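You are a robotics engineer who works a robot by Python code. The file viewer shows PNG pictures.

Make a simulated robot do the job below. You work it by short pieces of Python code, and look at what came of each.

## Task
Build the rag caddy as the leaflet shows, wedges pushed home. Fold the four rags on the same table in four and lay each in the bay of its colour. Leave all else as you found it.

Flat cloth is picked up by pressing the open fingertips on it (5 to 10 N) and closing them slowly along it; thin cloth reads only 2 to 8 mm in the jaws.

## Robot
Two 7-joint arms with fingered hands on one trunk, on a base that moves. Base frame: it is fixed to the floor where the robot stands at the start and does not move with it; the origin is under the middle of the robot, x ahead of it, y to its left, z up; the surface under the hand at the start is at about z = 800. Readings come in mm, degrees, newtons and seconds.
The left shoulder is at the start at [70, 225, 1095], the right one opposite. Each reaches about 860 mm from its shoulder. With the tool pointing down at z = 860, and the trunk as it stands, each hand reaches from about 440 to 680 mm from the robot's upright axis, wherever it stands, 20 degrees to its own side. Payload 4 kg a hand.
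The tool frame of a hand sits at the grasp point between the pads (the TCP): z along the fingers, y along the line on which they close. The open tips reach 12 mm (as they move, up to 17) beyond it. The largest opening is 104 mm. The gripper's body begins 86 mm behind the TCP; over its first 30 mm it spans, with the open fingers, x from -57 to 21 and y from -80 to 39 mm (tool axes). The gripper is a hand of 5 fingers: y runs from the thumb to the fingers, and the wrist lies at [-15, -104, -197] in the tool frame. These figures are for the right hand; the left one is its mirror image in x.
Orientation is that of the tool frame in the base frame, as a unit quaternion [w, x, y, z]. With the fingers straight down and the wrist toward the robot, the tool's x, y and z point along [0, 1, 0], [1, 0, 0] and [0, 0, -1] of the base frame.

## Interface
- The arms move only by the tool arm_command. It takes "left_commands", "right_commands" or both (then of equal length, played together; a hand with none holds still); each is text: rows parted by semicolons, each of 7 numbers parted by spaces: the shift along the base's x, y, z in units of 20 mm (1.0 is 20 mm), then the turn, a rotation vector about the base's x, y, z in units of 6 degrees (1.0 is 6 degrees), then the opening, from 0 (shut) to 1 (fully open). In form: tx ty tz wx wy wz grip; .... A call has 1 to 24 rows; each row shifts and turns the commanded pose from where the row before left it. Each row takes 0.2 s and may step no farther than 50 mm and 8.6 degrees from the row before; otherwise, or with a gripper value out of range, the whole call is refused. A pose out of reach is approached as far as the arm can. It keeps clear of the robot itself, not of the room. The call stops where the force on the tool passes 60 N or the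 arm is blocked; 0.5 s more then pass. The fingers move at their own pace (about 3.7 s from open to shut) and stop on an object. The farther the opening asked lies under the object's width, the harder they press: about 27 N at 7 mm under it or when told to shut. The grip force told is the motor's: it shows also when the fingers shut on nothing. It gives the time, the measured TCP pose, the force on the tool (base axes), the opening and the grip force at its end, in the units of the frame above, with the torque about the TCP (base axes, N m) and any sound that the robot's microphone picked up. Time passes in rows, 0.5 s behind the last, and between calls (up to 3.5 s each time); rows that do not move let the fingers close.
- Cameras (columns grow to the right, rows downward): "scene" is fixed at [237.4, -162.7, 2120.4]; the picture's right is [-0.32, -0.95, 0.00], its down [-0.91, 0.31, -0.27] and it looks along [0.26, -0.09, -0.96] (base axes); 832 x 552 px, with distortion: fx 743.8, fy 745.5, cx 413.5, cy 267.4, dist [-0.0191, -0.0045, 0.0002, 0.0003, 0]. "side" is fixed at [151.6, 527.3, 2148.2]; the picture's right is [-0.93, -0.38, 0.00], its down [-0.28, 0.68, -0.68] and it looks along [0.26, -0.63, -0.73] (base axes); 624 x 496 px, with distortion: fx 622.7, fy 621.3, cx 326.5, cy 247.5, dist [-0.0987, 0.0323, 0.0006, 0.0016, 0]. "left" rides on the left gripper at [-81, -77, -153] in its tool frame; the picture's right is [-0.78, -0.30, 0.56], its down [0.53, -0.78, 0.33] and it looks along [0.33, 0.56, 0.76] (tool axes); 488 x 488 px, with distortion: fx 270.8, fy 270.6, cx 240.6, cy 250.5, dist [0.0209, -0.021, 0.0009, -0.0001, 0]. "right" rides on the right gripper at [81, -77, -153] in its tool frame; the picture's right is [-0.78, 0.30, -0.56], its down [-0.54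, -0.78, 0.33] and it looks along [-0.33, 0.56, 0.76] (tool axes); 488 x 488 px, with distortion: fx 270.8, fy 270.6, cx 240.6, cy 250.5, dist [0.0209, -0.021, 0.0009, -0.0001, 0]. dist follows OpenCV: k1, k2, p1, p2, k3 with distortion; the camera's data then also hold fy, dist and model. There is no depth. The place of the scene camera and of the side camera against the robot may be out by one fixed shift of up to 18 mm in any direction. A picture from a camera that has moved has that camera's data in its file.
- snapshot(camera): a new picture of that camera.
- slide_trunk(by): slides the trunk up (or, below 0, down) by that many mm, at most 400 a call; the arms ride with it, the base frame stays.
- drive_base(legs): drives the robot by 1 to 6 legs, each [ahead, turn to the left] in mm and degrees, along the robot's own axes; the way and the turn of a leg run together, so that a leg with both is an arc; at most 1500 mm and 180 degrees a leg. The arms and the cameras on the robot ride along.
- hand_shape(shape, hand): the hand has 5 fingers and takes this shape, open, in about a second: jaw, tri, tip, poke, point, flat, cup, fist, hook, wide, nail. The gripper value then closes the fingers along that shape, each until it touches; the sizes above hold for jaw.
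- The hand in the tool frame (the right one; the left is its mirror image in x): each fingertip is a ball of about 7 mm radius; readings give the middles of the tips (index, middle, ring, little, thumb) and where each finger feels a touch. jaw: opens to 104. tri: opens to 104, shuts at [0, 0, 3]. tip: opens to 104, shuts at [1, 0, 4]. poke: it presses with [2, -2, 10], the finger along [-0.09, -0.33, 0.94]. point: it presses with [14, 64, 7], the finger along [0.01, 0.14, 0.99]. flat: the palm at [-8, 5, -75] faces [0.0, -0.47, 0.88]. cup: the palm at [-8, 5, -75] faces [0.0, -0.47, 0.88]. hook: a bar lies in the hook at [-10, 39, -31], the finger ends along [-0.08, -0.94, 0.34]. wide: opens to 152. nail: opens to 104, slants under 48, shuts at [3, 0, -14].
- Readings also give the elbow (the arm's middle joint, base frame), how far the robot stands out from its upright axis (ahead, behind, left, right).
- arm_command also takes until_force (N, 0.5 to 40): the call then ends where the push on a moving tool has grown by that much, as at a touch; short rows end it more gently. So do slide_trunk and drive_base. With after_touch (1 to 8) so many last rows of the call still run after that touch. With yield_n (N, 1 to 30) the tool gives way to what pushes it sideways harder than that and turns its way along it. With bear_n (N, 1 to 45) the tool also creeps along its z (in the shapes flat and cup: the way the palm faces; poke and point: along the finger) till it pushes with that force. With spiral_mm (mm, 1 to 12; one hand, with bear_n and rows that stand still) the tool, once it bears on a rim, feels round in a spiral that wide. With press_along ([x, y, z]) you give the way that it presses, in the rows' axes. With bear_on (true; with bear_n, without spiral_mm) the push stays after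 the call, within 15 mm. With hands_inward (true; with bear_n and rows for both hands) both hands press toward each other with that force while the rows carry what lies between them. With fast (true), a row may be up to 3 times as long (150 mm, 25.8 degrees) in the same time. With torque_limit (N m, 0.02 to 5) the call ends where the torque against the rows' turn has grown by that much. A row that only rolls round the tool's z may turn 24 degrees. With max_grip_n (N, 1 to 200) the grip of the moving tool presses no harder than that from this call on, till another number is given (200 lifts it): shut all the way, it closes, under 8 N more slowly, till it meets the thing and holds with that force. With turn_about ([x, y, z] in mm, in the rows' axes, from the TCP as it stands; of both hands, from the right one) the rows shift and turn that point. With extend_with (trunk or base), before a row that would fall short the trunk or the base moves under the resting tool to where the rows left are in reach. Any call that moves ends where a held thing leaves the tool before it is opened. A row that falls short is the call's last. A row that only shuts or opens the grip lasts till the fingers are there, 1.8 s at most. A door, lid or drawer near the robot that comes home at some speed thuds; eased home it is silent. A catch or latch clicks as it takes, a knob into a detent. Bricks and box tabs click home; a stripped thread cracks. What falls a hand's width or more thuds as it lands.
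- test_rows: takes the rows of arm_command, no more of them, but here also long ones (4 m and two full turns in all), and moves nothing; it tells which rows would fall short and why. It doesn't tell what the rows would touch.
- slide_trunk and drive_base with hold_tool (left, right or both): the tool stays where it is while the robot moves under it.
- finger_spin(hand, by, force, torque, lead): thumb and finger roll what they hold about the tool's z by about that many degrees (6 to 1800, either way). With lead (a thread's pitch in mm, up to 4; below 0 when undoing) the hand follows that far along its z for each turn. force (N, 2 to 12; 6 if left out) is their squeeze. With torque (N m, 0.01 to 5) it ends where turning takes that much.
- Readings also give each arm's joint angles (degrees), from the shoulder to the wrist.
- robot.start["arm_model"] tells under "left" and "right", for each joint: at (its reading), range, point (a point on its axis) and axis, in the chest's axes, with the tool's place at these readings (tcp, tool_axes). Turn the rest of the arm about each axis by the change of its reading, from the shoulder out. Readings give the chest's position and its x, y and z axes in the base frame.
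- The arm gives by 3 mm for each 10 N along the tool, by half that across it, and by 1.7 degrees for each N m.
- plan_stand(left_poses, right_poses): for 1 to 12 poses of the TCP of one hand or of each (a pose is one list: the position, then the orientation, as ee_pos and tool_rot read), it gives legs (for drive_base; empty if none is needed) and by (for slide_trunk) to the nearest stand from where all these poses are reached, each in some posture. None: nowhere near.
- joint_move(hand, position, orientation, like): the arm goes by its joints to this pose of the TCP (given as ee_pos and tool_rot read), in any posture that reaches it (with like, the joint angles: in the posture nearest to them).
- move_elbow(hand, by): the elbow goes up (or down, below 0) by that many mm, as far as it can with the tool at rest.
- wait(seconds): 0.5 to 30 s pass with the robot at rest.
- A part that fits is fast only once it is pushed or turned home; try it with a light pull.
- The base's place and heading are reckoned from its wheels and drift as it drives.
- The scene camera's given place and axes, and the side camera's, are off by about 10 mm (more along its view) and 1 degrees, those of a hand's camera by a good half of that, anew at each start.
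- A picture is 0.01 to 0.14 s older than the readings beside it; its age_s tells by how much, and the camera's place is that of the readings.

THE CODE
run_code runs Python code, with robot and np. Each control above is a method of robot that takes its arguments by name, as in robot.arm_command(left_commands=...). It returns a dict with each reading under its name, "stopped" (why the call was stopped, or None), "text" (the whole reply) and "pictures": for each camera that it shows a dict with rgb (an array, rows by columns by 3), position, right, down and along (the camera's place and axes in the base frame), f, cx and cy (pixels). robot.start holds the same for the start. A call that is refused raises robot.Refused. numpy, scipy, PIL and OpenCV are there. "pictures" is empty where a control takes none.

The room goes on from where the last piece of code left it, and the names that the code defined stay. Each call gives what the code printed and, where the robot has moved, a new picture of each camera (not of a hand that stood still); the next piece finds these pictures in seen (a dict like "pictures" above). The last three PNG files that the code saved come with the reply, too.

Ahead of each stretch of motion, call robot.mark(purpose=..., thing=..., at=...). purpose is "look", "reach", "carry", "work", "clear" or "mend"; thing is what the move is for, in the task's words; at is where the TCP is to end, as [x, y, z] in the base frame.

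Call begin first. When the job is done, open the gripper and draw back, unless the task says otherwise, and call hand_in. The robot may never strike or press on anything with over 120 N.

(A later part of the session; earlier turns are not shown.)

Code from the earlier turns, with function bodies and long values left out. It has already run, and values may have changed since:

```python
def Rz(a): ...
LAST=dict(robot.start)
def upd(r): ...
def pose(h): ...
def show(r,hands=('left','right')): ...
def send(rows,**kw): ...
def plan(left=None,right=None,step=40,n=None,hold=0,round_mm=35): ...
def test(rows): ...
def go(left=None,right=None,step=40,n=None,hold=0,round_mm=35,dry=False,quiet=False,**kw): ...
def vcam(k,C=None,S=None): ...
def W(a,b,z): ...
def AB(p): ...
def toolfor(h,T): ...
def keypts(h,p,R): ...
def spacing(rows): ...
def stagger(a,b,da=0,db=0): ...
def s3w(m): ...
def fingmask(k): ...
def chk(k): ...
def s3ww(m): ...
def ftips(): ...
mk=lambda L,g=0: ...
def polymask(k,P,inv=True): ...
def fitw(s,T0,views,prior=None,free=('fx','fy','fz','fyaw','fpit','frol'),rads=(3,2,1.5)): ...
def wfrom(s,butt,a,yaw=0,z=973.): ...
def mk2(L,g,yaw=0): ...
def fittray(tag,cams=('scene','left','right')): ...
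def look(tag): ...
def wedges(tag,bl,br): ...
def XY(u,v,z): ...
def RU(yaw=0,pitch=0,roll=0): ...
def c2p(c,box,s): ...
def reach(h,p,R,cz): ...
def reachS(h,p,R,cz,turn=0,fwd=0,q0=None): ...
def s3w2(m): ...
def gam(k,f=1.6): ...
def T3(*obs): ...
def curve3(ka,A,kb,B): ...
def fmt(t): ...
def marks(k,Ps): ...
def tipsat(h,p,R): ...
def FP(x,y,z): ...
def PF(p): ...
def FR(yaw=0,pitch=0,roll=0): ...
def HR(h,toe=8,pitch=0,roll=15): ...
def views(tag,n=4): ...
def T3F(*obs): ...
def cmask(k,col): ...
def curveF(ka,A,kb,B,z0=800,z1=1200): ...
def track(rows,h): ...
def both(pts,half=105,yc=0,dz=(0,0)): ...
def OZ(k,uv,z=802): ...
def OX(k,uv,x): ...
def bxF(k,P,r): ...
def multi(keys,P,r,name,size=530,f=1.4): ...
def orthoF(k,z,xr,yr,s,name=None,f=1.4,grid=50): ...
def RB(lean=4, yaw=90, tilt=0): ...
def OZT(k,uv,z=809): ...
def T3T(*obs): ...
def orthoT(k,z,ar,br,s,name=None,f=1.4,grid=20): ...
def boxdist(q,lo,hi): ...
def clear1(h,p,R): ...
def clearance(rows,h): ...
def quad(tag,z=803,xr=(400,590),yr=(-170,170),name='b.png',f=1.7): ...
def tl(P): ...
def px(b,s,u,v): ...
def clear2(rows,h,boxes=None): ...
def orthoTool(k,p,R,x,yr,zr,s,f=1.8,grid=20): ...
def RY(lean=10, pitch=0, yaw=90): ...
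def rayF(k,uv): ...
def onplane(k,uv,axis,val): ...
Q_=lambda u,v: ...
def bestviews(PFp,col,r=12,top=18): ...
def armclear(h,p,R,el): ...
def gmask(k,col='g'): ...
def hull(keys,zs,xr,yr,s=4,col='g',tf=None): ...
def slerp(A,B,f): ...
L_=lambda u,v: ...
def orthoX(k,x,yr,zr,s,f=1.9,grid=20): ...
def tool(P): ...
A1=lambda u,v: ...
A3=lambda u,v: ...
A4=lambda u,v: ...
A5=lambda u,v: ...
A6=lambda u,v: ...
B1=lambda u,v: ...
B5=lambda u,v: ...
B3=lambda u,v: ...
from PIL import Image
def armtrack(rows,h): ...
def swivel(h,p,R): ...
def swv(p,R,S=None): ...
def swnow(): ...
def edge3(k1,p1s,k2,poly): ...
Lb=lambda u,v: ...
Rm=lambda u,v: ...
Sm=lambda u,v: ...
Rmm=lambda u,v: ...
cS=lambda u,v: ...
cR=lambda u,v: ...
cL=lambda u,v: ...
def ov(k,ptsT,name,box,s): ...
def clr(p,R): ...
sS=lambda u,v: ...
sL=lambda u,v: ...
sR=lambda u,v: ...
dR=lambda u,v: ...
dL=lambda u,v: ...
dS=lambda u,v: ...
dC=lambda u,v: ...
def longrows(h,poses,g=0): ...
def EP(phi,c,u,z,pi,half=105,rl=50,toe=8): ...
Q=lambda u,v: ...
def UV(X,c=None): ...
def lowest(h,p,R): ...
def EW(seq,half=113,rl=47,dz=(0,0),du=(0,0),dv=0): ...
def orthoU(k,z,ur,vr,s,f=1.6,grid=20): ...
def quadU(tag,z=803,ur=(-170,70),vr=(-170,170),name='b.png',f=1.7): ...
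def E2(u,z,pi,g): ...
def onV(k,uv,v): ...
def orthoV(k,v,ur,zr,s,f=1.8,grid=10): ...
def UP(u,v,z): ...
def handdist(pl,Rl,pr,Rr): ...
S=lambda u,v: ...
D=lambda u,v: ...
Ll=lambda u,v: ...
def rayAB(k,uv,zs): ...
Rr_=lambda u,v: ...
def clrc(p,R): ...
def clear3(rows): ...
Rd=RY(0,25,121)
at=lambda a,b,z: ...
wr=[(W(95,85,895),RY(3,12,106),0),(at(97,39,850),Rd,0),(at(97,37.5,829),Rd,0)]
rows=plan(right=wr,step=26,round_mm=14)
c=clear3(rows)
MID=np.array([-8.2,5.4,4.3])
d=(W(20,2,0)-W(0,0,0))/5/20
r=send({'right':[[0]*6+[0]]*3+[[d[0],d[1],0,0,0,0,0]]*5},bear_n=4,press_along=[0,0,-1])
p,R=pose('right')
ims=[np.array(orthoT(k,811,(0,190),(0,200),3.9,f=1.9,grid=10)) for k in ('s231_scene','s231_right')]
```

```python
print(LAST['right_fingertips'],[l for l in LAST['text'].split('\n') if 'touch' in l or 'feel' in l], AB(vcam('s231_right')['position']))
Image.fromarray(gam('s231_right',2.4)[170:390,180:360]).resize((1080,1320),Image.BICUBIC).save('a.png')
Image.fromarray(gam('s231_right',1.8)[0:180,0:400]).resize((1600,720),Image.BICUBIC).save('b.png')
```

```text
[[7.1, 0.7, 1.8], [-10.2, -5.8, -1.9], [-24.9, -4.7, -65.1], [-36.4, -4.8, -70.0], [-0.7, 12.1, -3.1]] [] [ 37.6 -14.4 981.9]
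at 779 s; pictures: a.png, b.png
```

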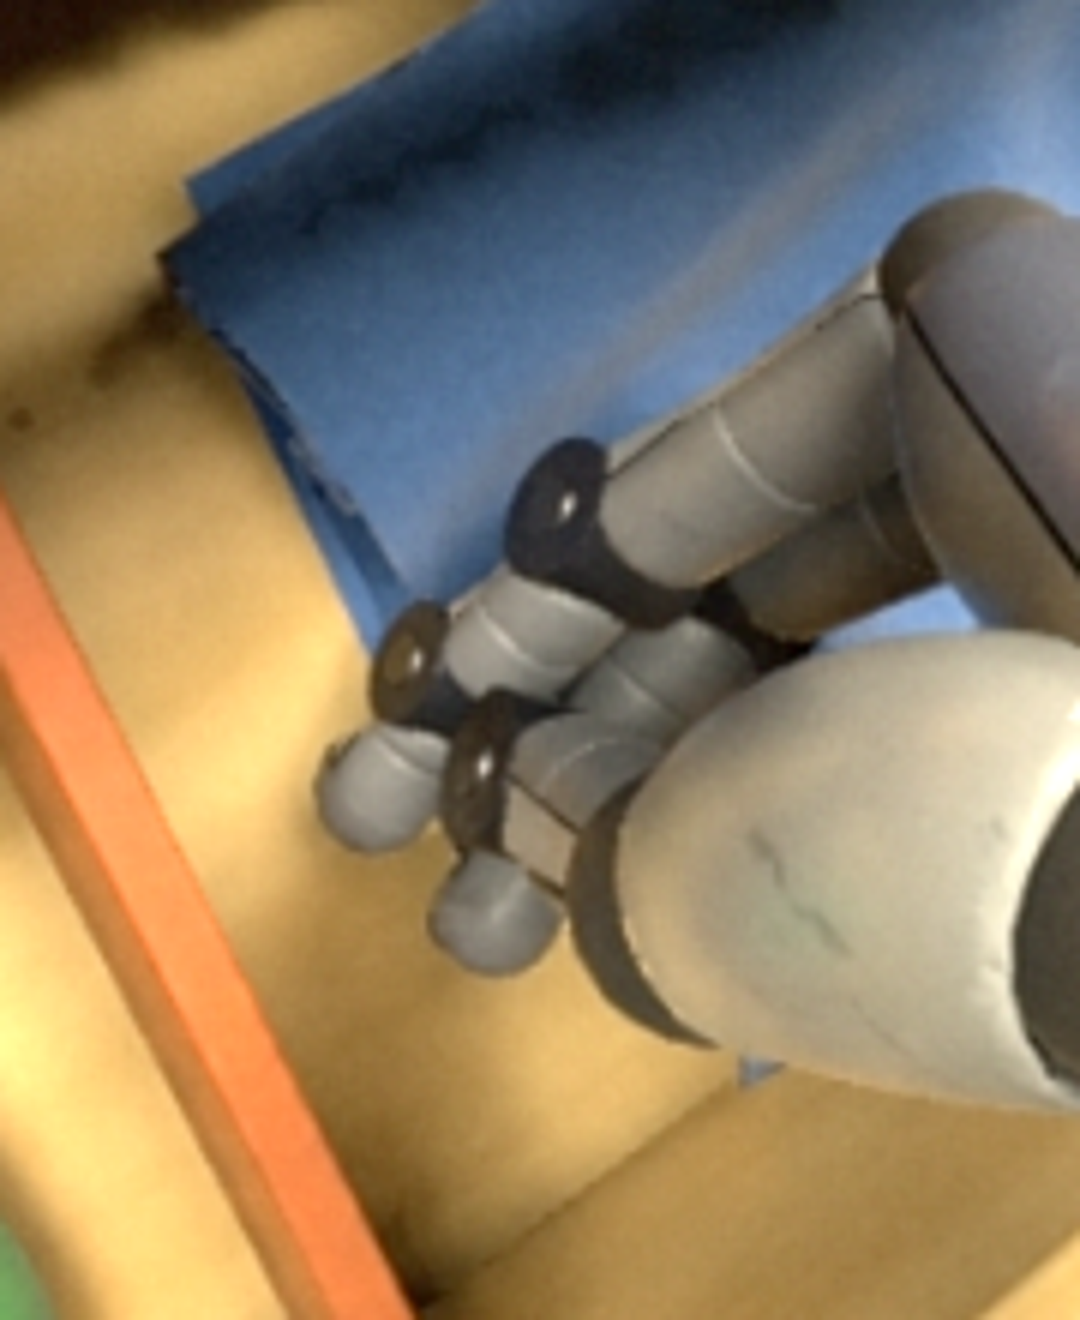

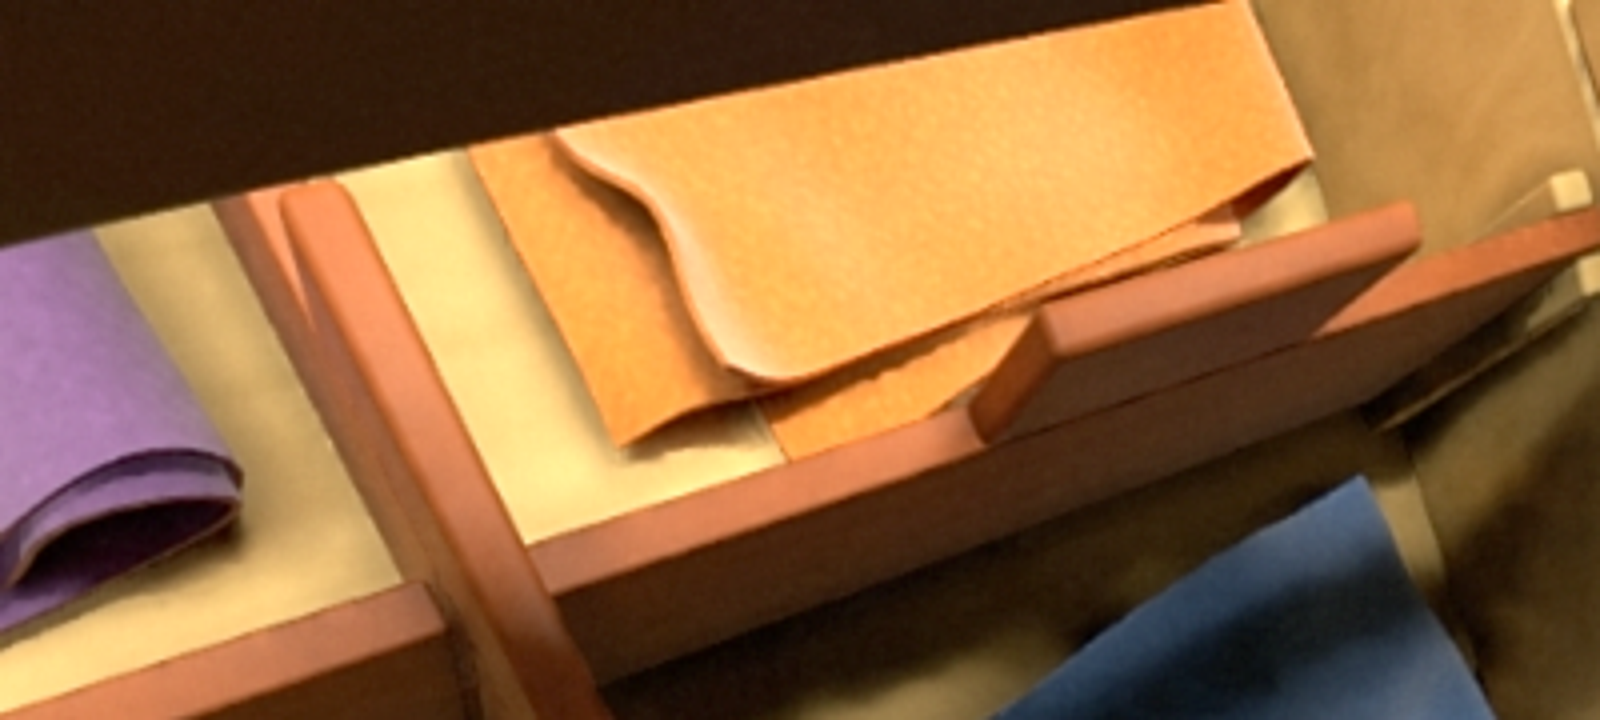

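```python
d=(W(15,0,0)-W(0,0,0))/4/20
rows={'right':[[d[0],d[1],0,0,0,0,0]]*4}; print(clear3(rows))
r=send(rows,bear_n=4,press_along=[0,0,-1]); show(r,['right'])
p,R=pose('right'); print([AB(p+R@np.array(t)).round(1) for t in LAST['right_fingertips']]); swnow()
views('s232',2); views('s232',8)
ims=[np.array(orthoT(k,811,(0,190),(0,200),3.9,f=1.9,grid=10)) for k in ('s232_scene','s232_right')]
Image.fromarray(np.hstack(ims)).save('b.png')
Image.fromarray(gam('s232_right',2.4)[150:370,170:400]).resize((1150,1100),Image.BICUBIC).save('a.png')
```

```text
[(11, 1, 10), (11, 1, 10), (11, 1, 10), (11, 1, 10)]
t 780.4 stopped: None
  right [719.7, -591.5, 817.7] ypr [107.8  24.9  -0.1] F [-3.6, -0.1, 2.5] M [-0.03, -0.38, 0.06] w 0.0 gf 27.0 q [  77.   45.  -86.   49.   99.  -82. -102.] el [433.0, -620.0, 1096.0]
  > right joints allow a turn about the tool's z of: [270.0, -40.0]
  > stops so far: 1, the hardest at 83 N
[array([119.6,  29.2, 815.8]), array([136.7,  34.3, 821.9]), array([135. ,  65.5, 878.8]), array([143.9,  73.1, 883.3]), array([119.9,  43.8, 815.4])]
swivel 89.0 chest [  90.3 -199.3 1151.2] clear (3, np.float64(0.0), 12)
at 780 s; pictures: scene, right, side, b.png, a.png
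```

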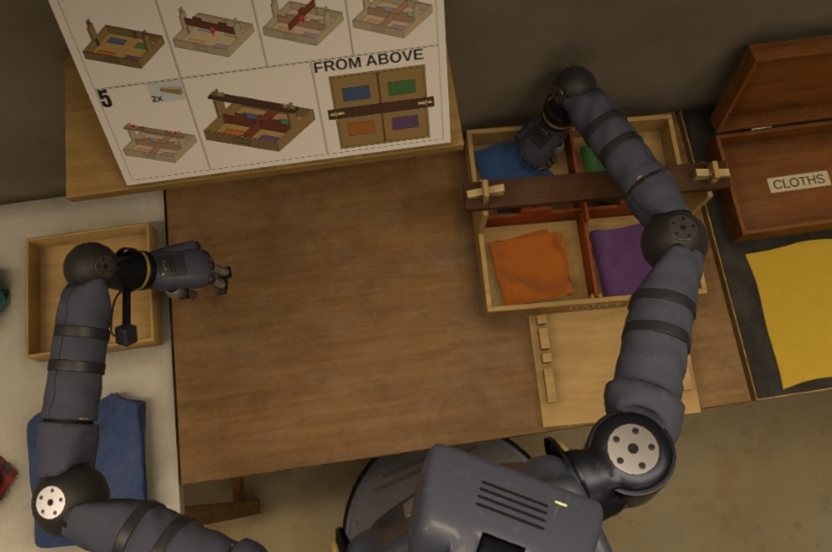

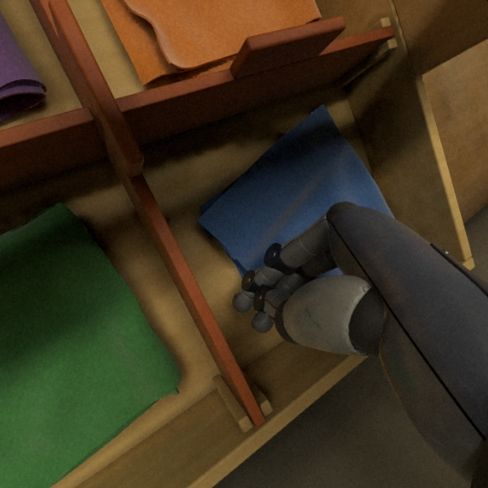

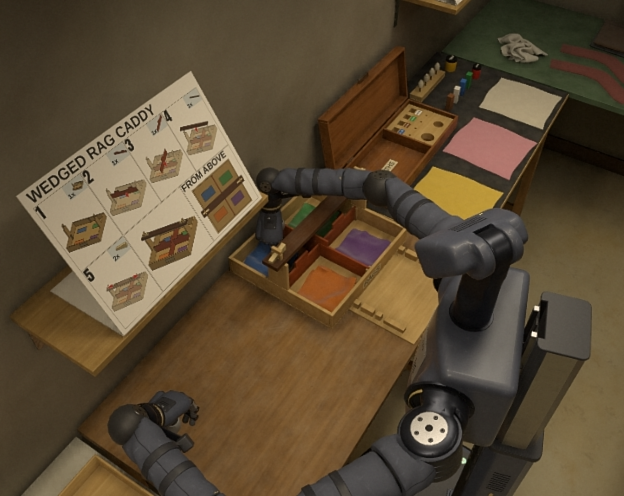

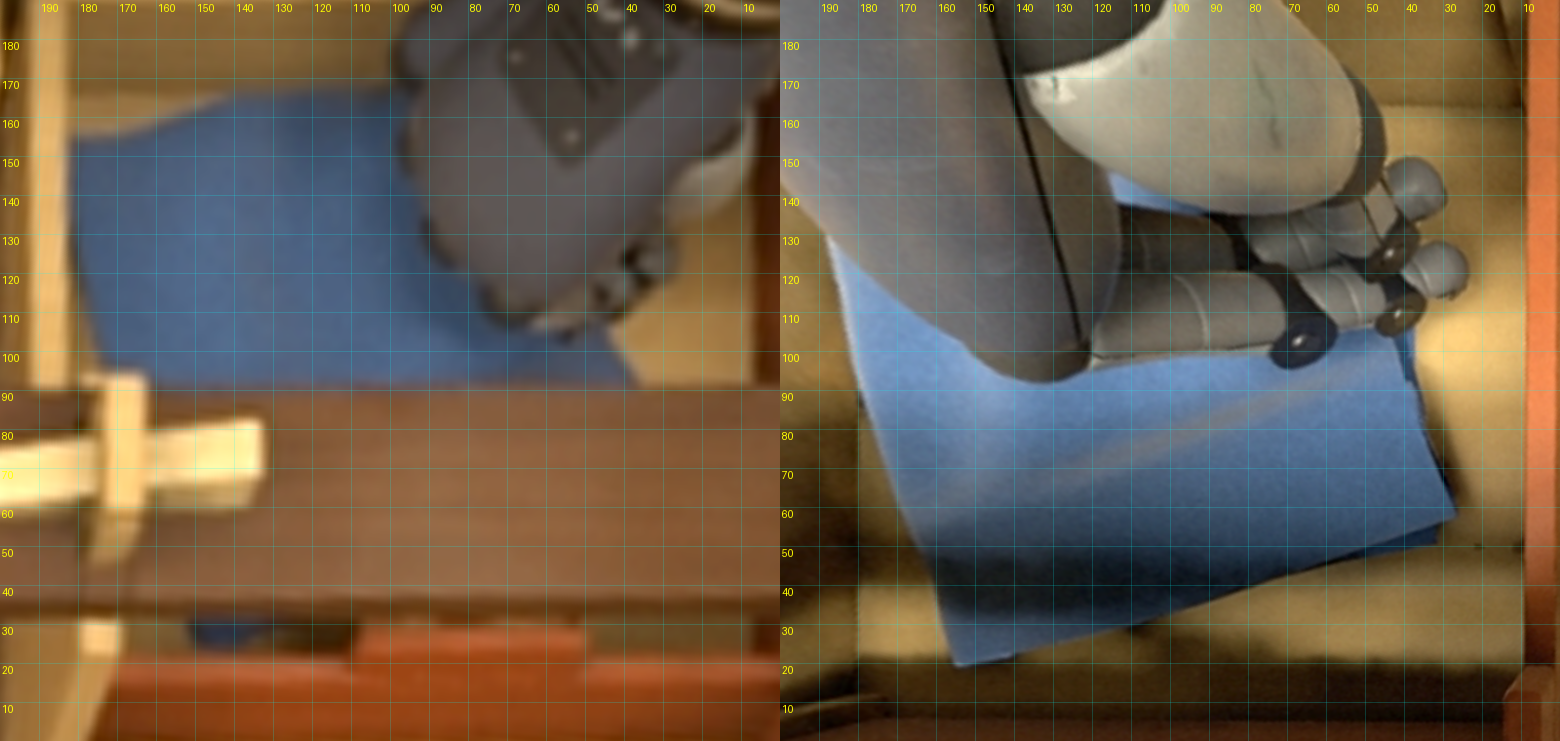

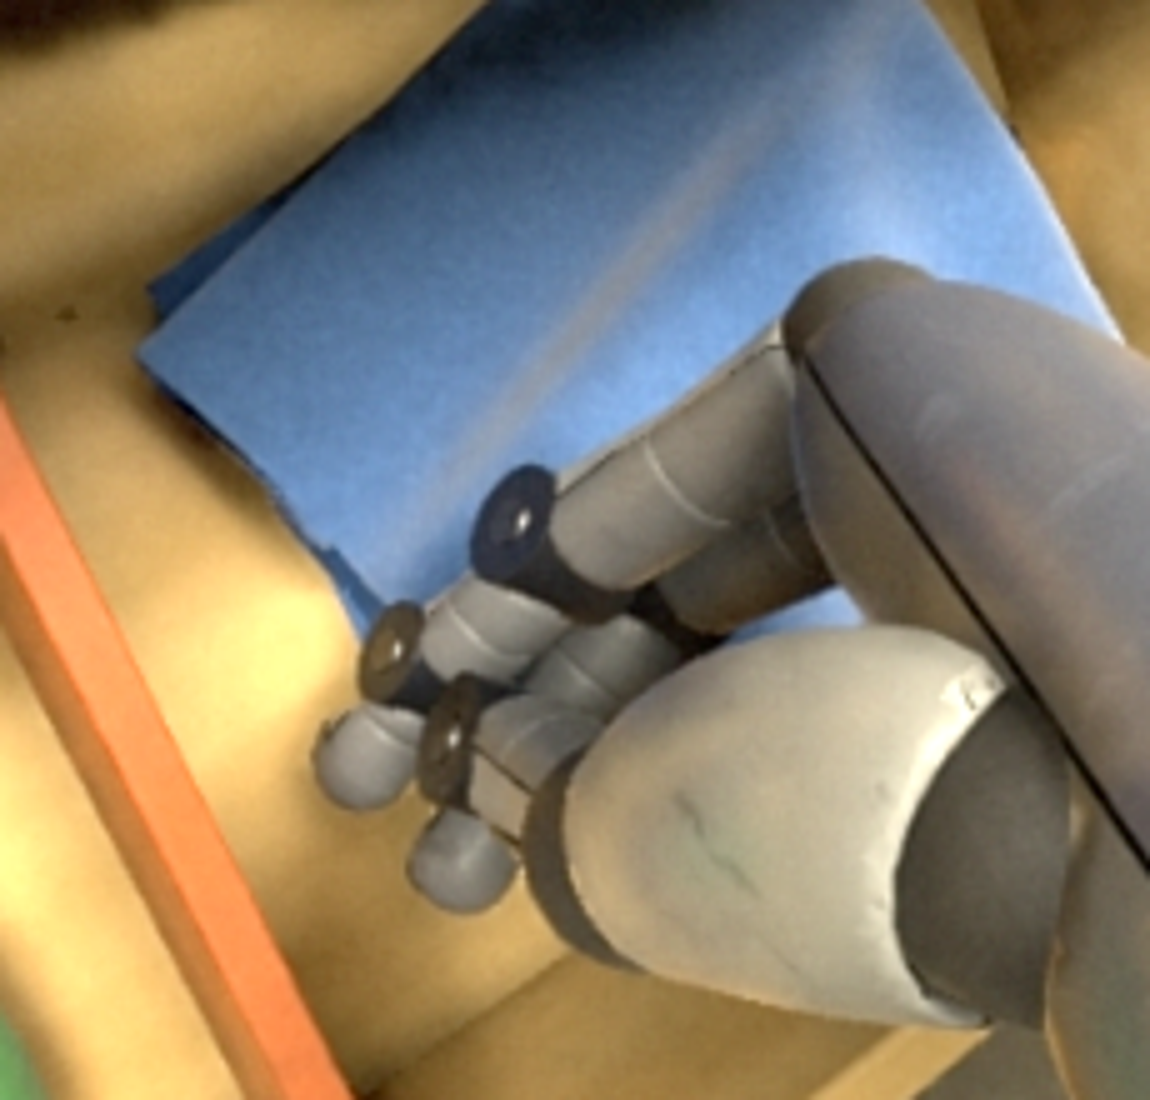

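```python
p,R=pose('right')
wr=[(p+[0,0,22],R,0),(W(118,55,868),RY(1,18,113),0.15),(W(100,110,892),RY(3,3,95),0.2)]
rows=plan(right=wr,step=24,round_mm=12); print(clear3(rows),test(rows)[:40])
if 'every row' in test(rows) and min(clear3(rows))[0]>=10:
    robot.mark(purpose='clear',thing='blue rag',at=list(wr[-1][0]))
    r=go(right=wr,step=24,round_mm=12)
views('s233',2); views('s233',8)
ims=[np.array(orthoT(k,812,(0,200),(0,200),3.9,f=1.9,grid=10)) for k in ('s233_scene','s233_right')]
Image.fromarray(np.hstack(ims)).save('b.png')
Image.fromarray(gam('s233_right',2.2)[220:488,60:340]).resize((1120,1072),Image.BICUBIC).save('a.png')
```

```text
[(11, 1, 10), (12, 19, 12), (10, 19, 12), (8, 19, 12), (8, 19, 12), (10, 19, 12), (13, 19, 12), (16, 19, 12), (19, 19, 12), (22, 19, 12), (24, 19, 12)] every row is in reach
right fingertips a
at 780 s; pictures: scene, side, b.png, a.png
```

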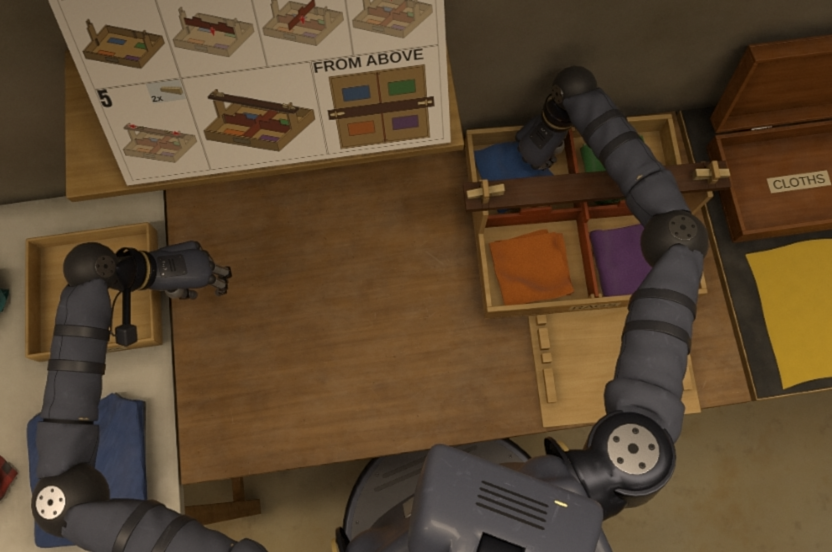

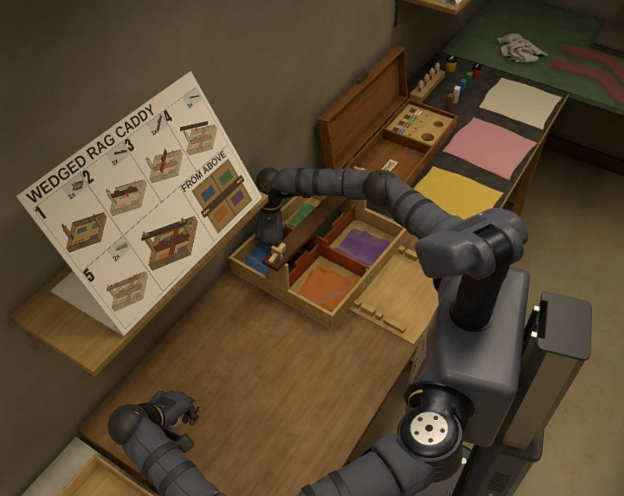

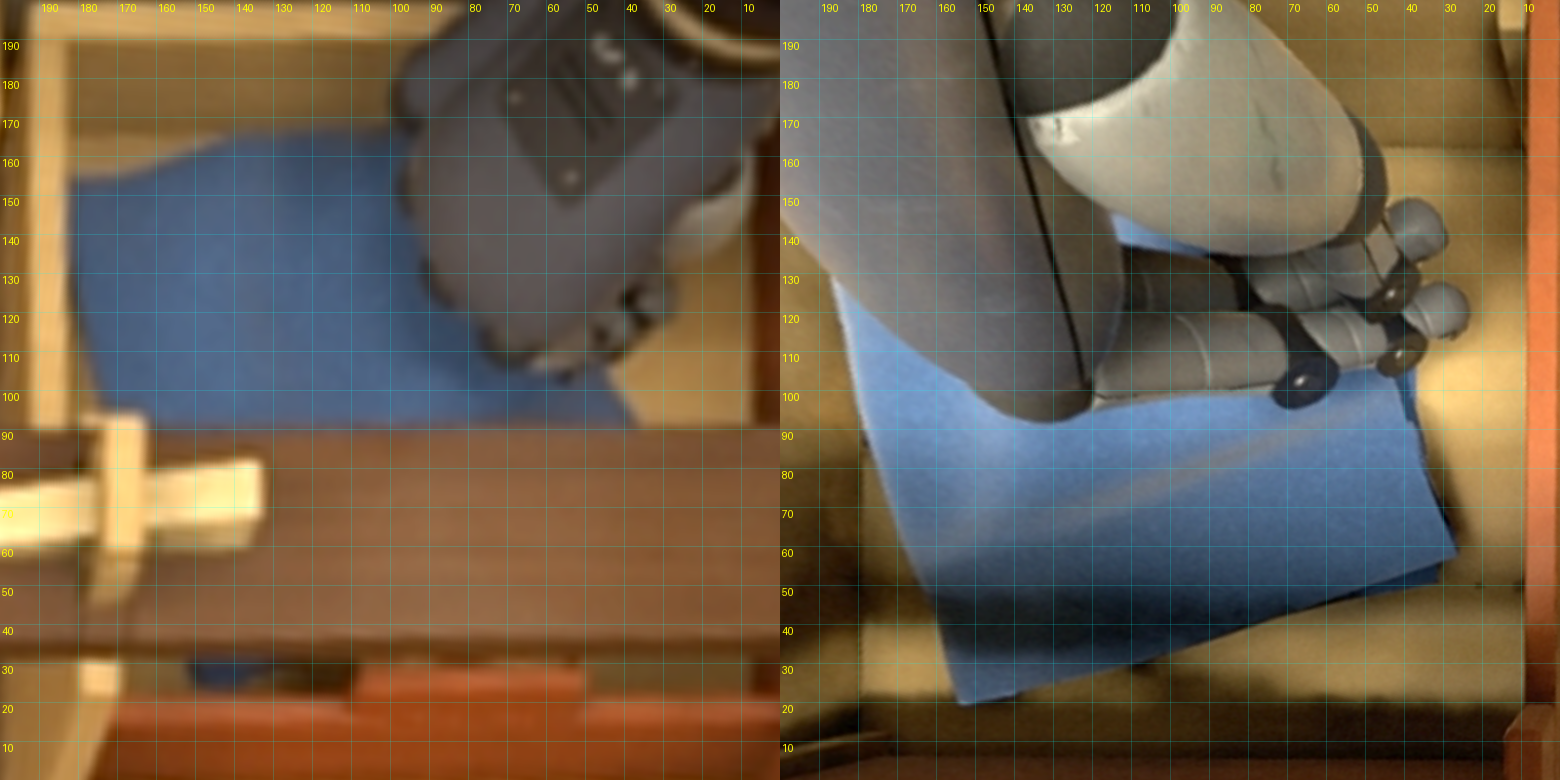

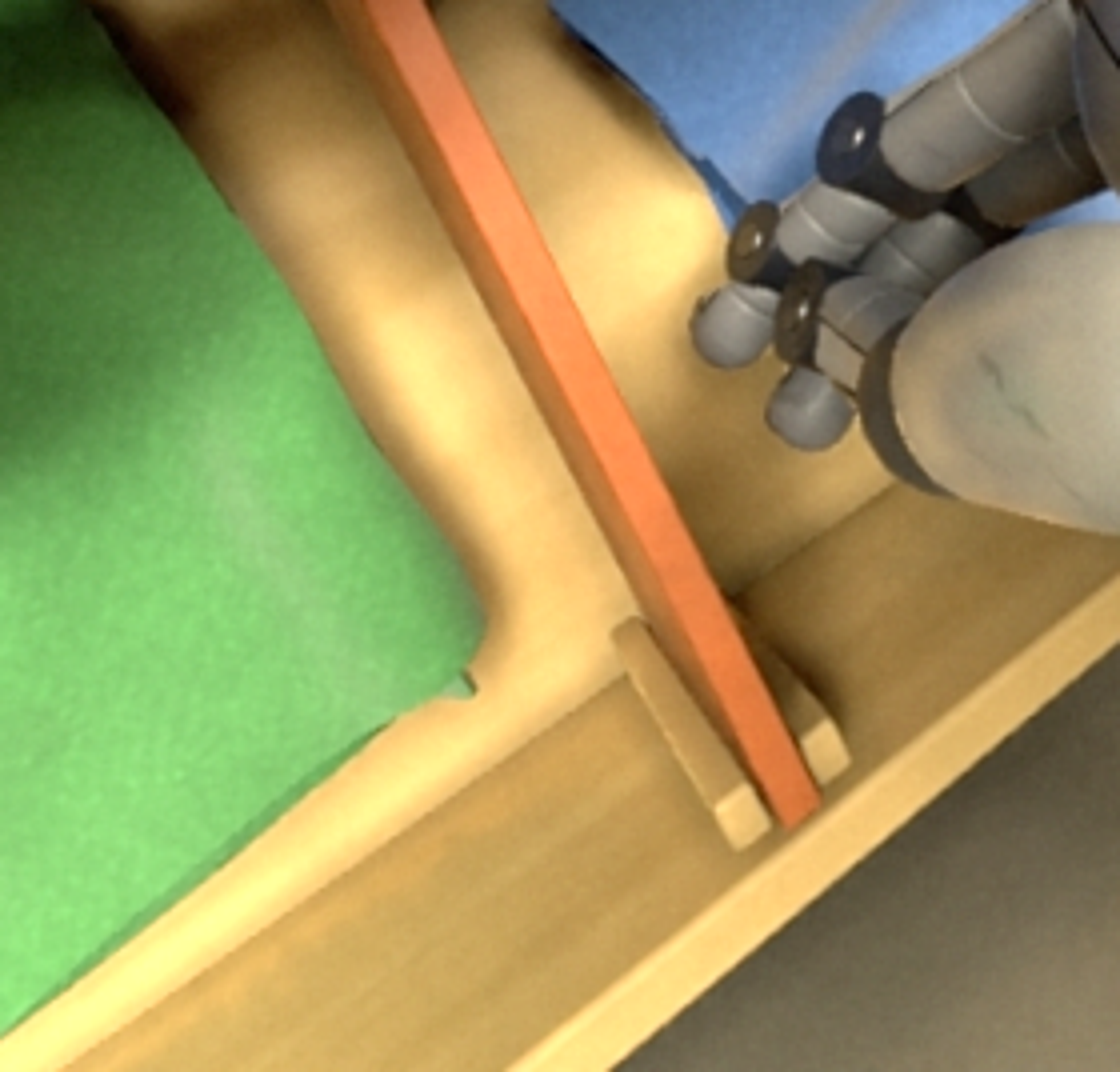

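```python
p,R=pose('right')
wr=[(p+[0,0,22],R,0),(W(111,52,868),RY(0,19,113),0.15),(W(98,110,892),RY(2,3,95),0.2)]
rows=plan(right=wr,step=24,round_mm=12); print(clear3(rows),test(rows)[:40])
if 'every row' in test(rows) and min(clear3(rows))[0]>=10:
    robot.mark(purpose='clear',thing='blue rag',at=list(wr[-1][0]))
    r=go(right=wr,step=24,round_mm=12)
    views('s233',2); views('s233',8)
    ims=[np.array(orthoT(k,812,(0,200),(0,200),3.9,f=1.9,grid=10)) for k in ('s233_scene','s233_right')]
    Image.fromarray(np.hstack(ims)).save('b.png')
    Image.fromarray(gam('s233_right',2.2)[220:488,60:340]).resize((1120,1072),Image.BICUBIC).save('a.png')
```

```text
[(11, 1, 10), (15, 19, 12), (18, 19, 12), (20, 19, 12), (20, 19, 12), (21, 19, 12), (23, 19, 12), (26, 19, 12), (28, 19, 12), (30, 19, 12)] every row is in reach
right fingertips a
t 782.7 stopped: None
  right [710.5, -511.3, 890.9] ypr [82.5  3.1  2.3] F [-1.7, -1.1, -0.1] M [0.21, -0.25, -0.3] w 22.0 gf 0.0 q [ 77.  50. -77.  58. 115. -80. -74.] el [413.0, -645.0, 1106.0]
  > right joints allow a turn about the tool's z of: [240.0, -40.0]
  > stops so far: 1, the hardest at 83 N
at 783 s; pictures: scene, right, side, b.png, a.png
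```

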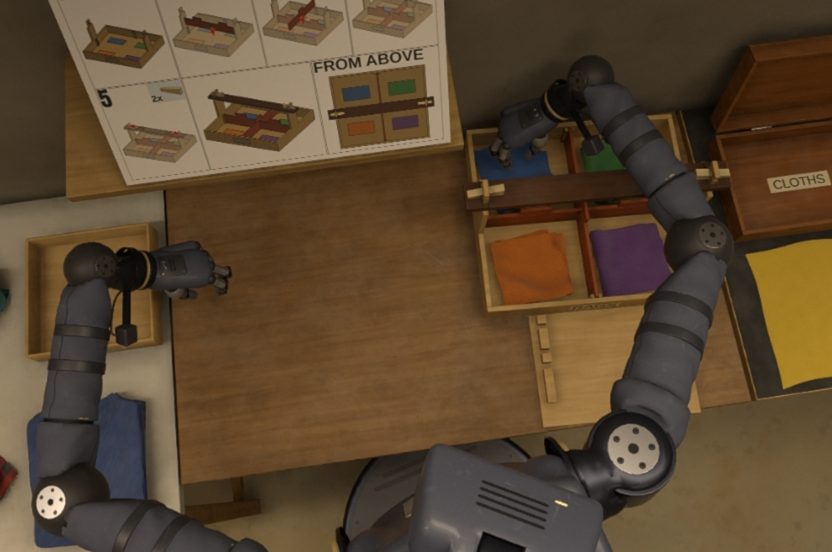

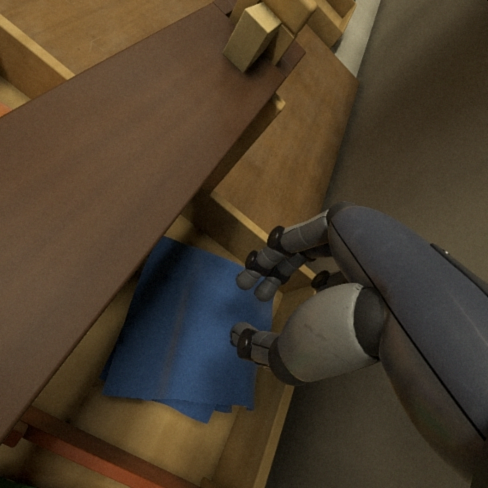

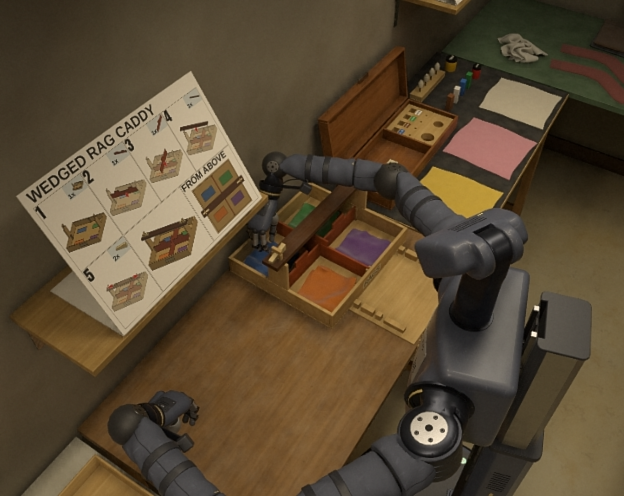

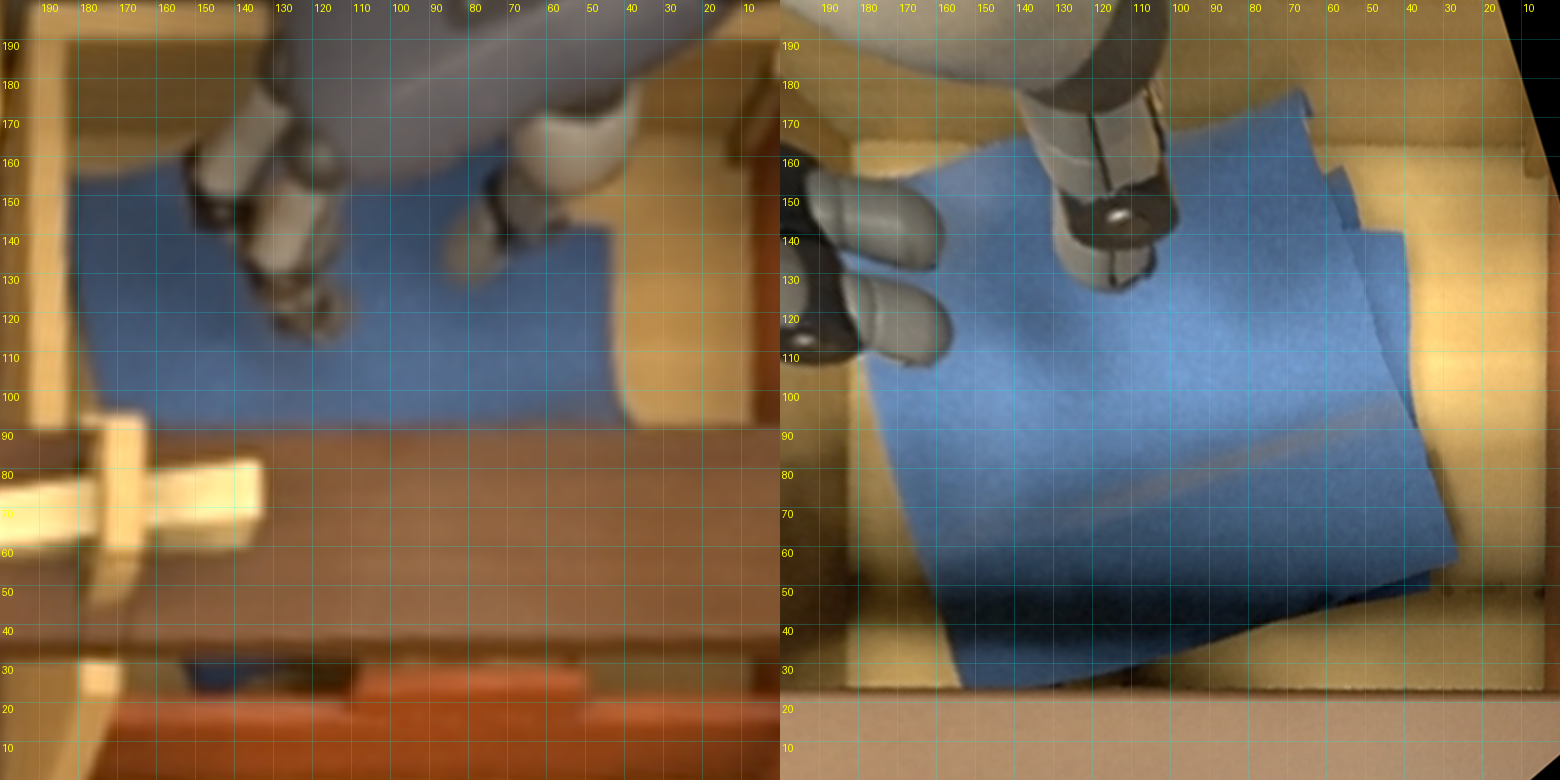

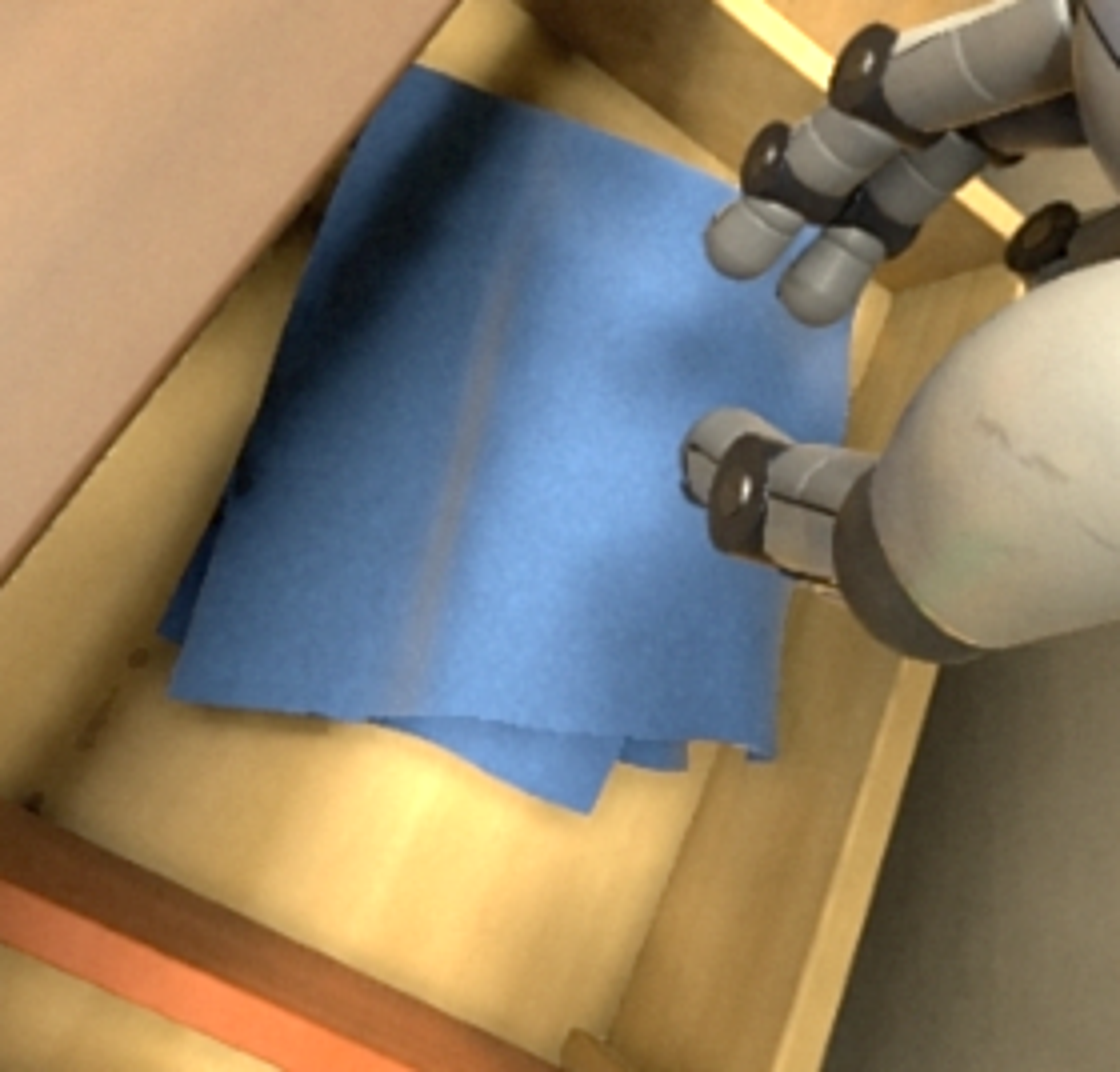

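```python
wr=[(W(97,106,1000),RY(0,0,92),0.5),(W(70,104,1048),RY(0,0,86),0.8),(W(-70,125,1052),RY(0,0,62),0.8)]
pl,Rl=pose('left'); wl=[(pl+Rz(4.3)@np.array([-40,0,45.]),Rl,0.8)]
rows=plan(wl,wr,step=36,round_mm=40); c=clear2(rows,'right'); print([k[0] for k in c],min(spacing(rows)),test(rows)[:40])
if 'every row' in test(rows) and min(c)[0]>=15:
    robot.mark(purpose='clear',thing='rag caddy',at=list(wr[-1][0]-Rz(4.3)@np.array([150,0,0.])))
    r=go(wl,wr,step=36,round_mm=40)
    if not r['stopped']:
        r=upd(robot.drive_base(legs=[[-150,0]])); show(r)
```

```text
[30, 34, 39, 48, 66, 55, 45, 45, 52, 60] 537 every row is in reach
left fingertips at
t 785.2 stopped: None
  left [594.8, 76.2, 980.5] ypr [-90.9   0.    0.1] F [-1.1, 0.4, -0.4] M [-0.2, 0.04, -0.06] w 83.9 gf 0.0 q [ 82.  55. -74.  87. 118. -82. -63.] el [330.0, 303.0, 1128.0]
  right [550.0, -456.5, 1051.5] ypr [48.7 -0.2 -0.5] F [-2.2, -1.4, -2.1] M [0.5, -0.28, -0.07] w 83.5 gf 0.0 q [ 89.  82. -70. 121. 102. -69.  -5.] el [265.0, -737.9, 1157.0]
  > left joints allow a turn about the tool's z of: [120.0, -230.0]
  > right joints allow a turn about the tool's z of: [170.0, -170.0]
  > stops so far: 1, the hardest at 83 N
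t 786.9 stopped: None
  left [446.6, 65.6, 981.1] ypr [-90.9   0.    0.1] F [-1.3, -2.0, -3.2] M [0.04, 0.2, 0.1] w 83.9 gf 0.0 q [ 82.  55. -74.  87. 118. -82. -63.] el [183.0, 292.0, 1128.0]
  right [402.0, -467.3, 1051.9] ypr [48.9 -0.2 -0.4] F [-1.8, -1.9, -1.0] M [0.47, -0.16, -0.07] w 83.5 gf 0.2 q [ 89.  82. -70. 120. 102. -69.  -5.] el [119.0, -748.0, 1157.0]
  > stops so far: 1, the hardest at 83 N
at 787 s; pictures: scene, right, left, side
```

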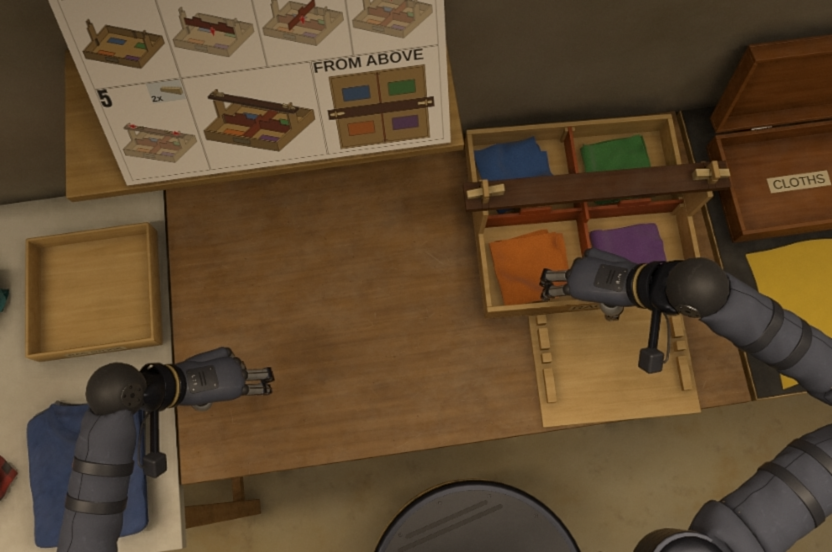

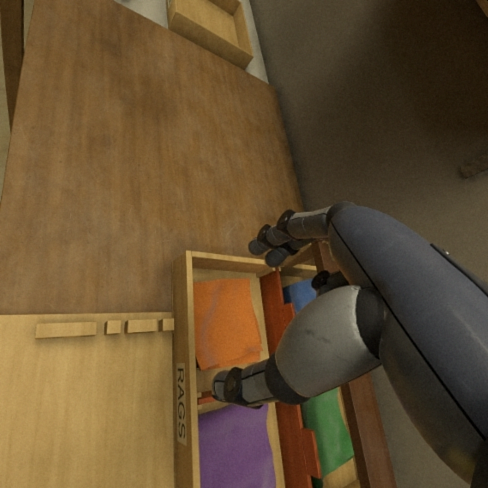

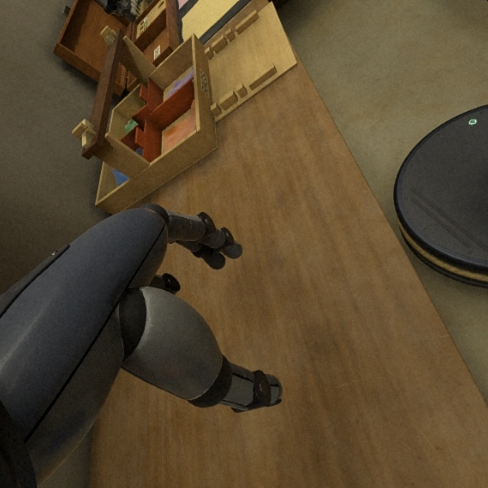

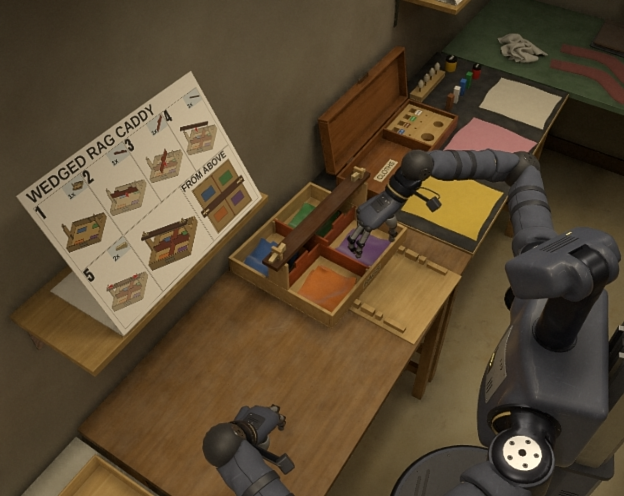

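```python
views('s234',2); views('s234',10)
Image.fromarray(gam('s234_scene',1.5)[95:335,450:750]).resize((1500,1200),Image.BICUBIC).save('a.png')
Image.fromarray(gam('s234_side',1.6)[150:340,215:425]).resize((1260,1140),Image.BICUBIC).save('b.png')
st=robot.start['pictures']['scene']['rgb']
g=lambda im:(255*(np.asarray(im)/255.)**(1/1.4)).astype(np.uint8)
Image.fromarray(np.vstack([np.hstack([g(st),gam('s234_scene',1.4)]),np.hstack([np.array(Image.fromarray(g(robot.start['pictures']['side']['rgb'])).resize((832,661))),np.array(Image.fromarray(gam('s234_side',1.4)).resize((832,661)))])])).save('c.png')
```

```text
at 787 s; pictures: a.png, b.png, c.png
```

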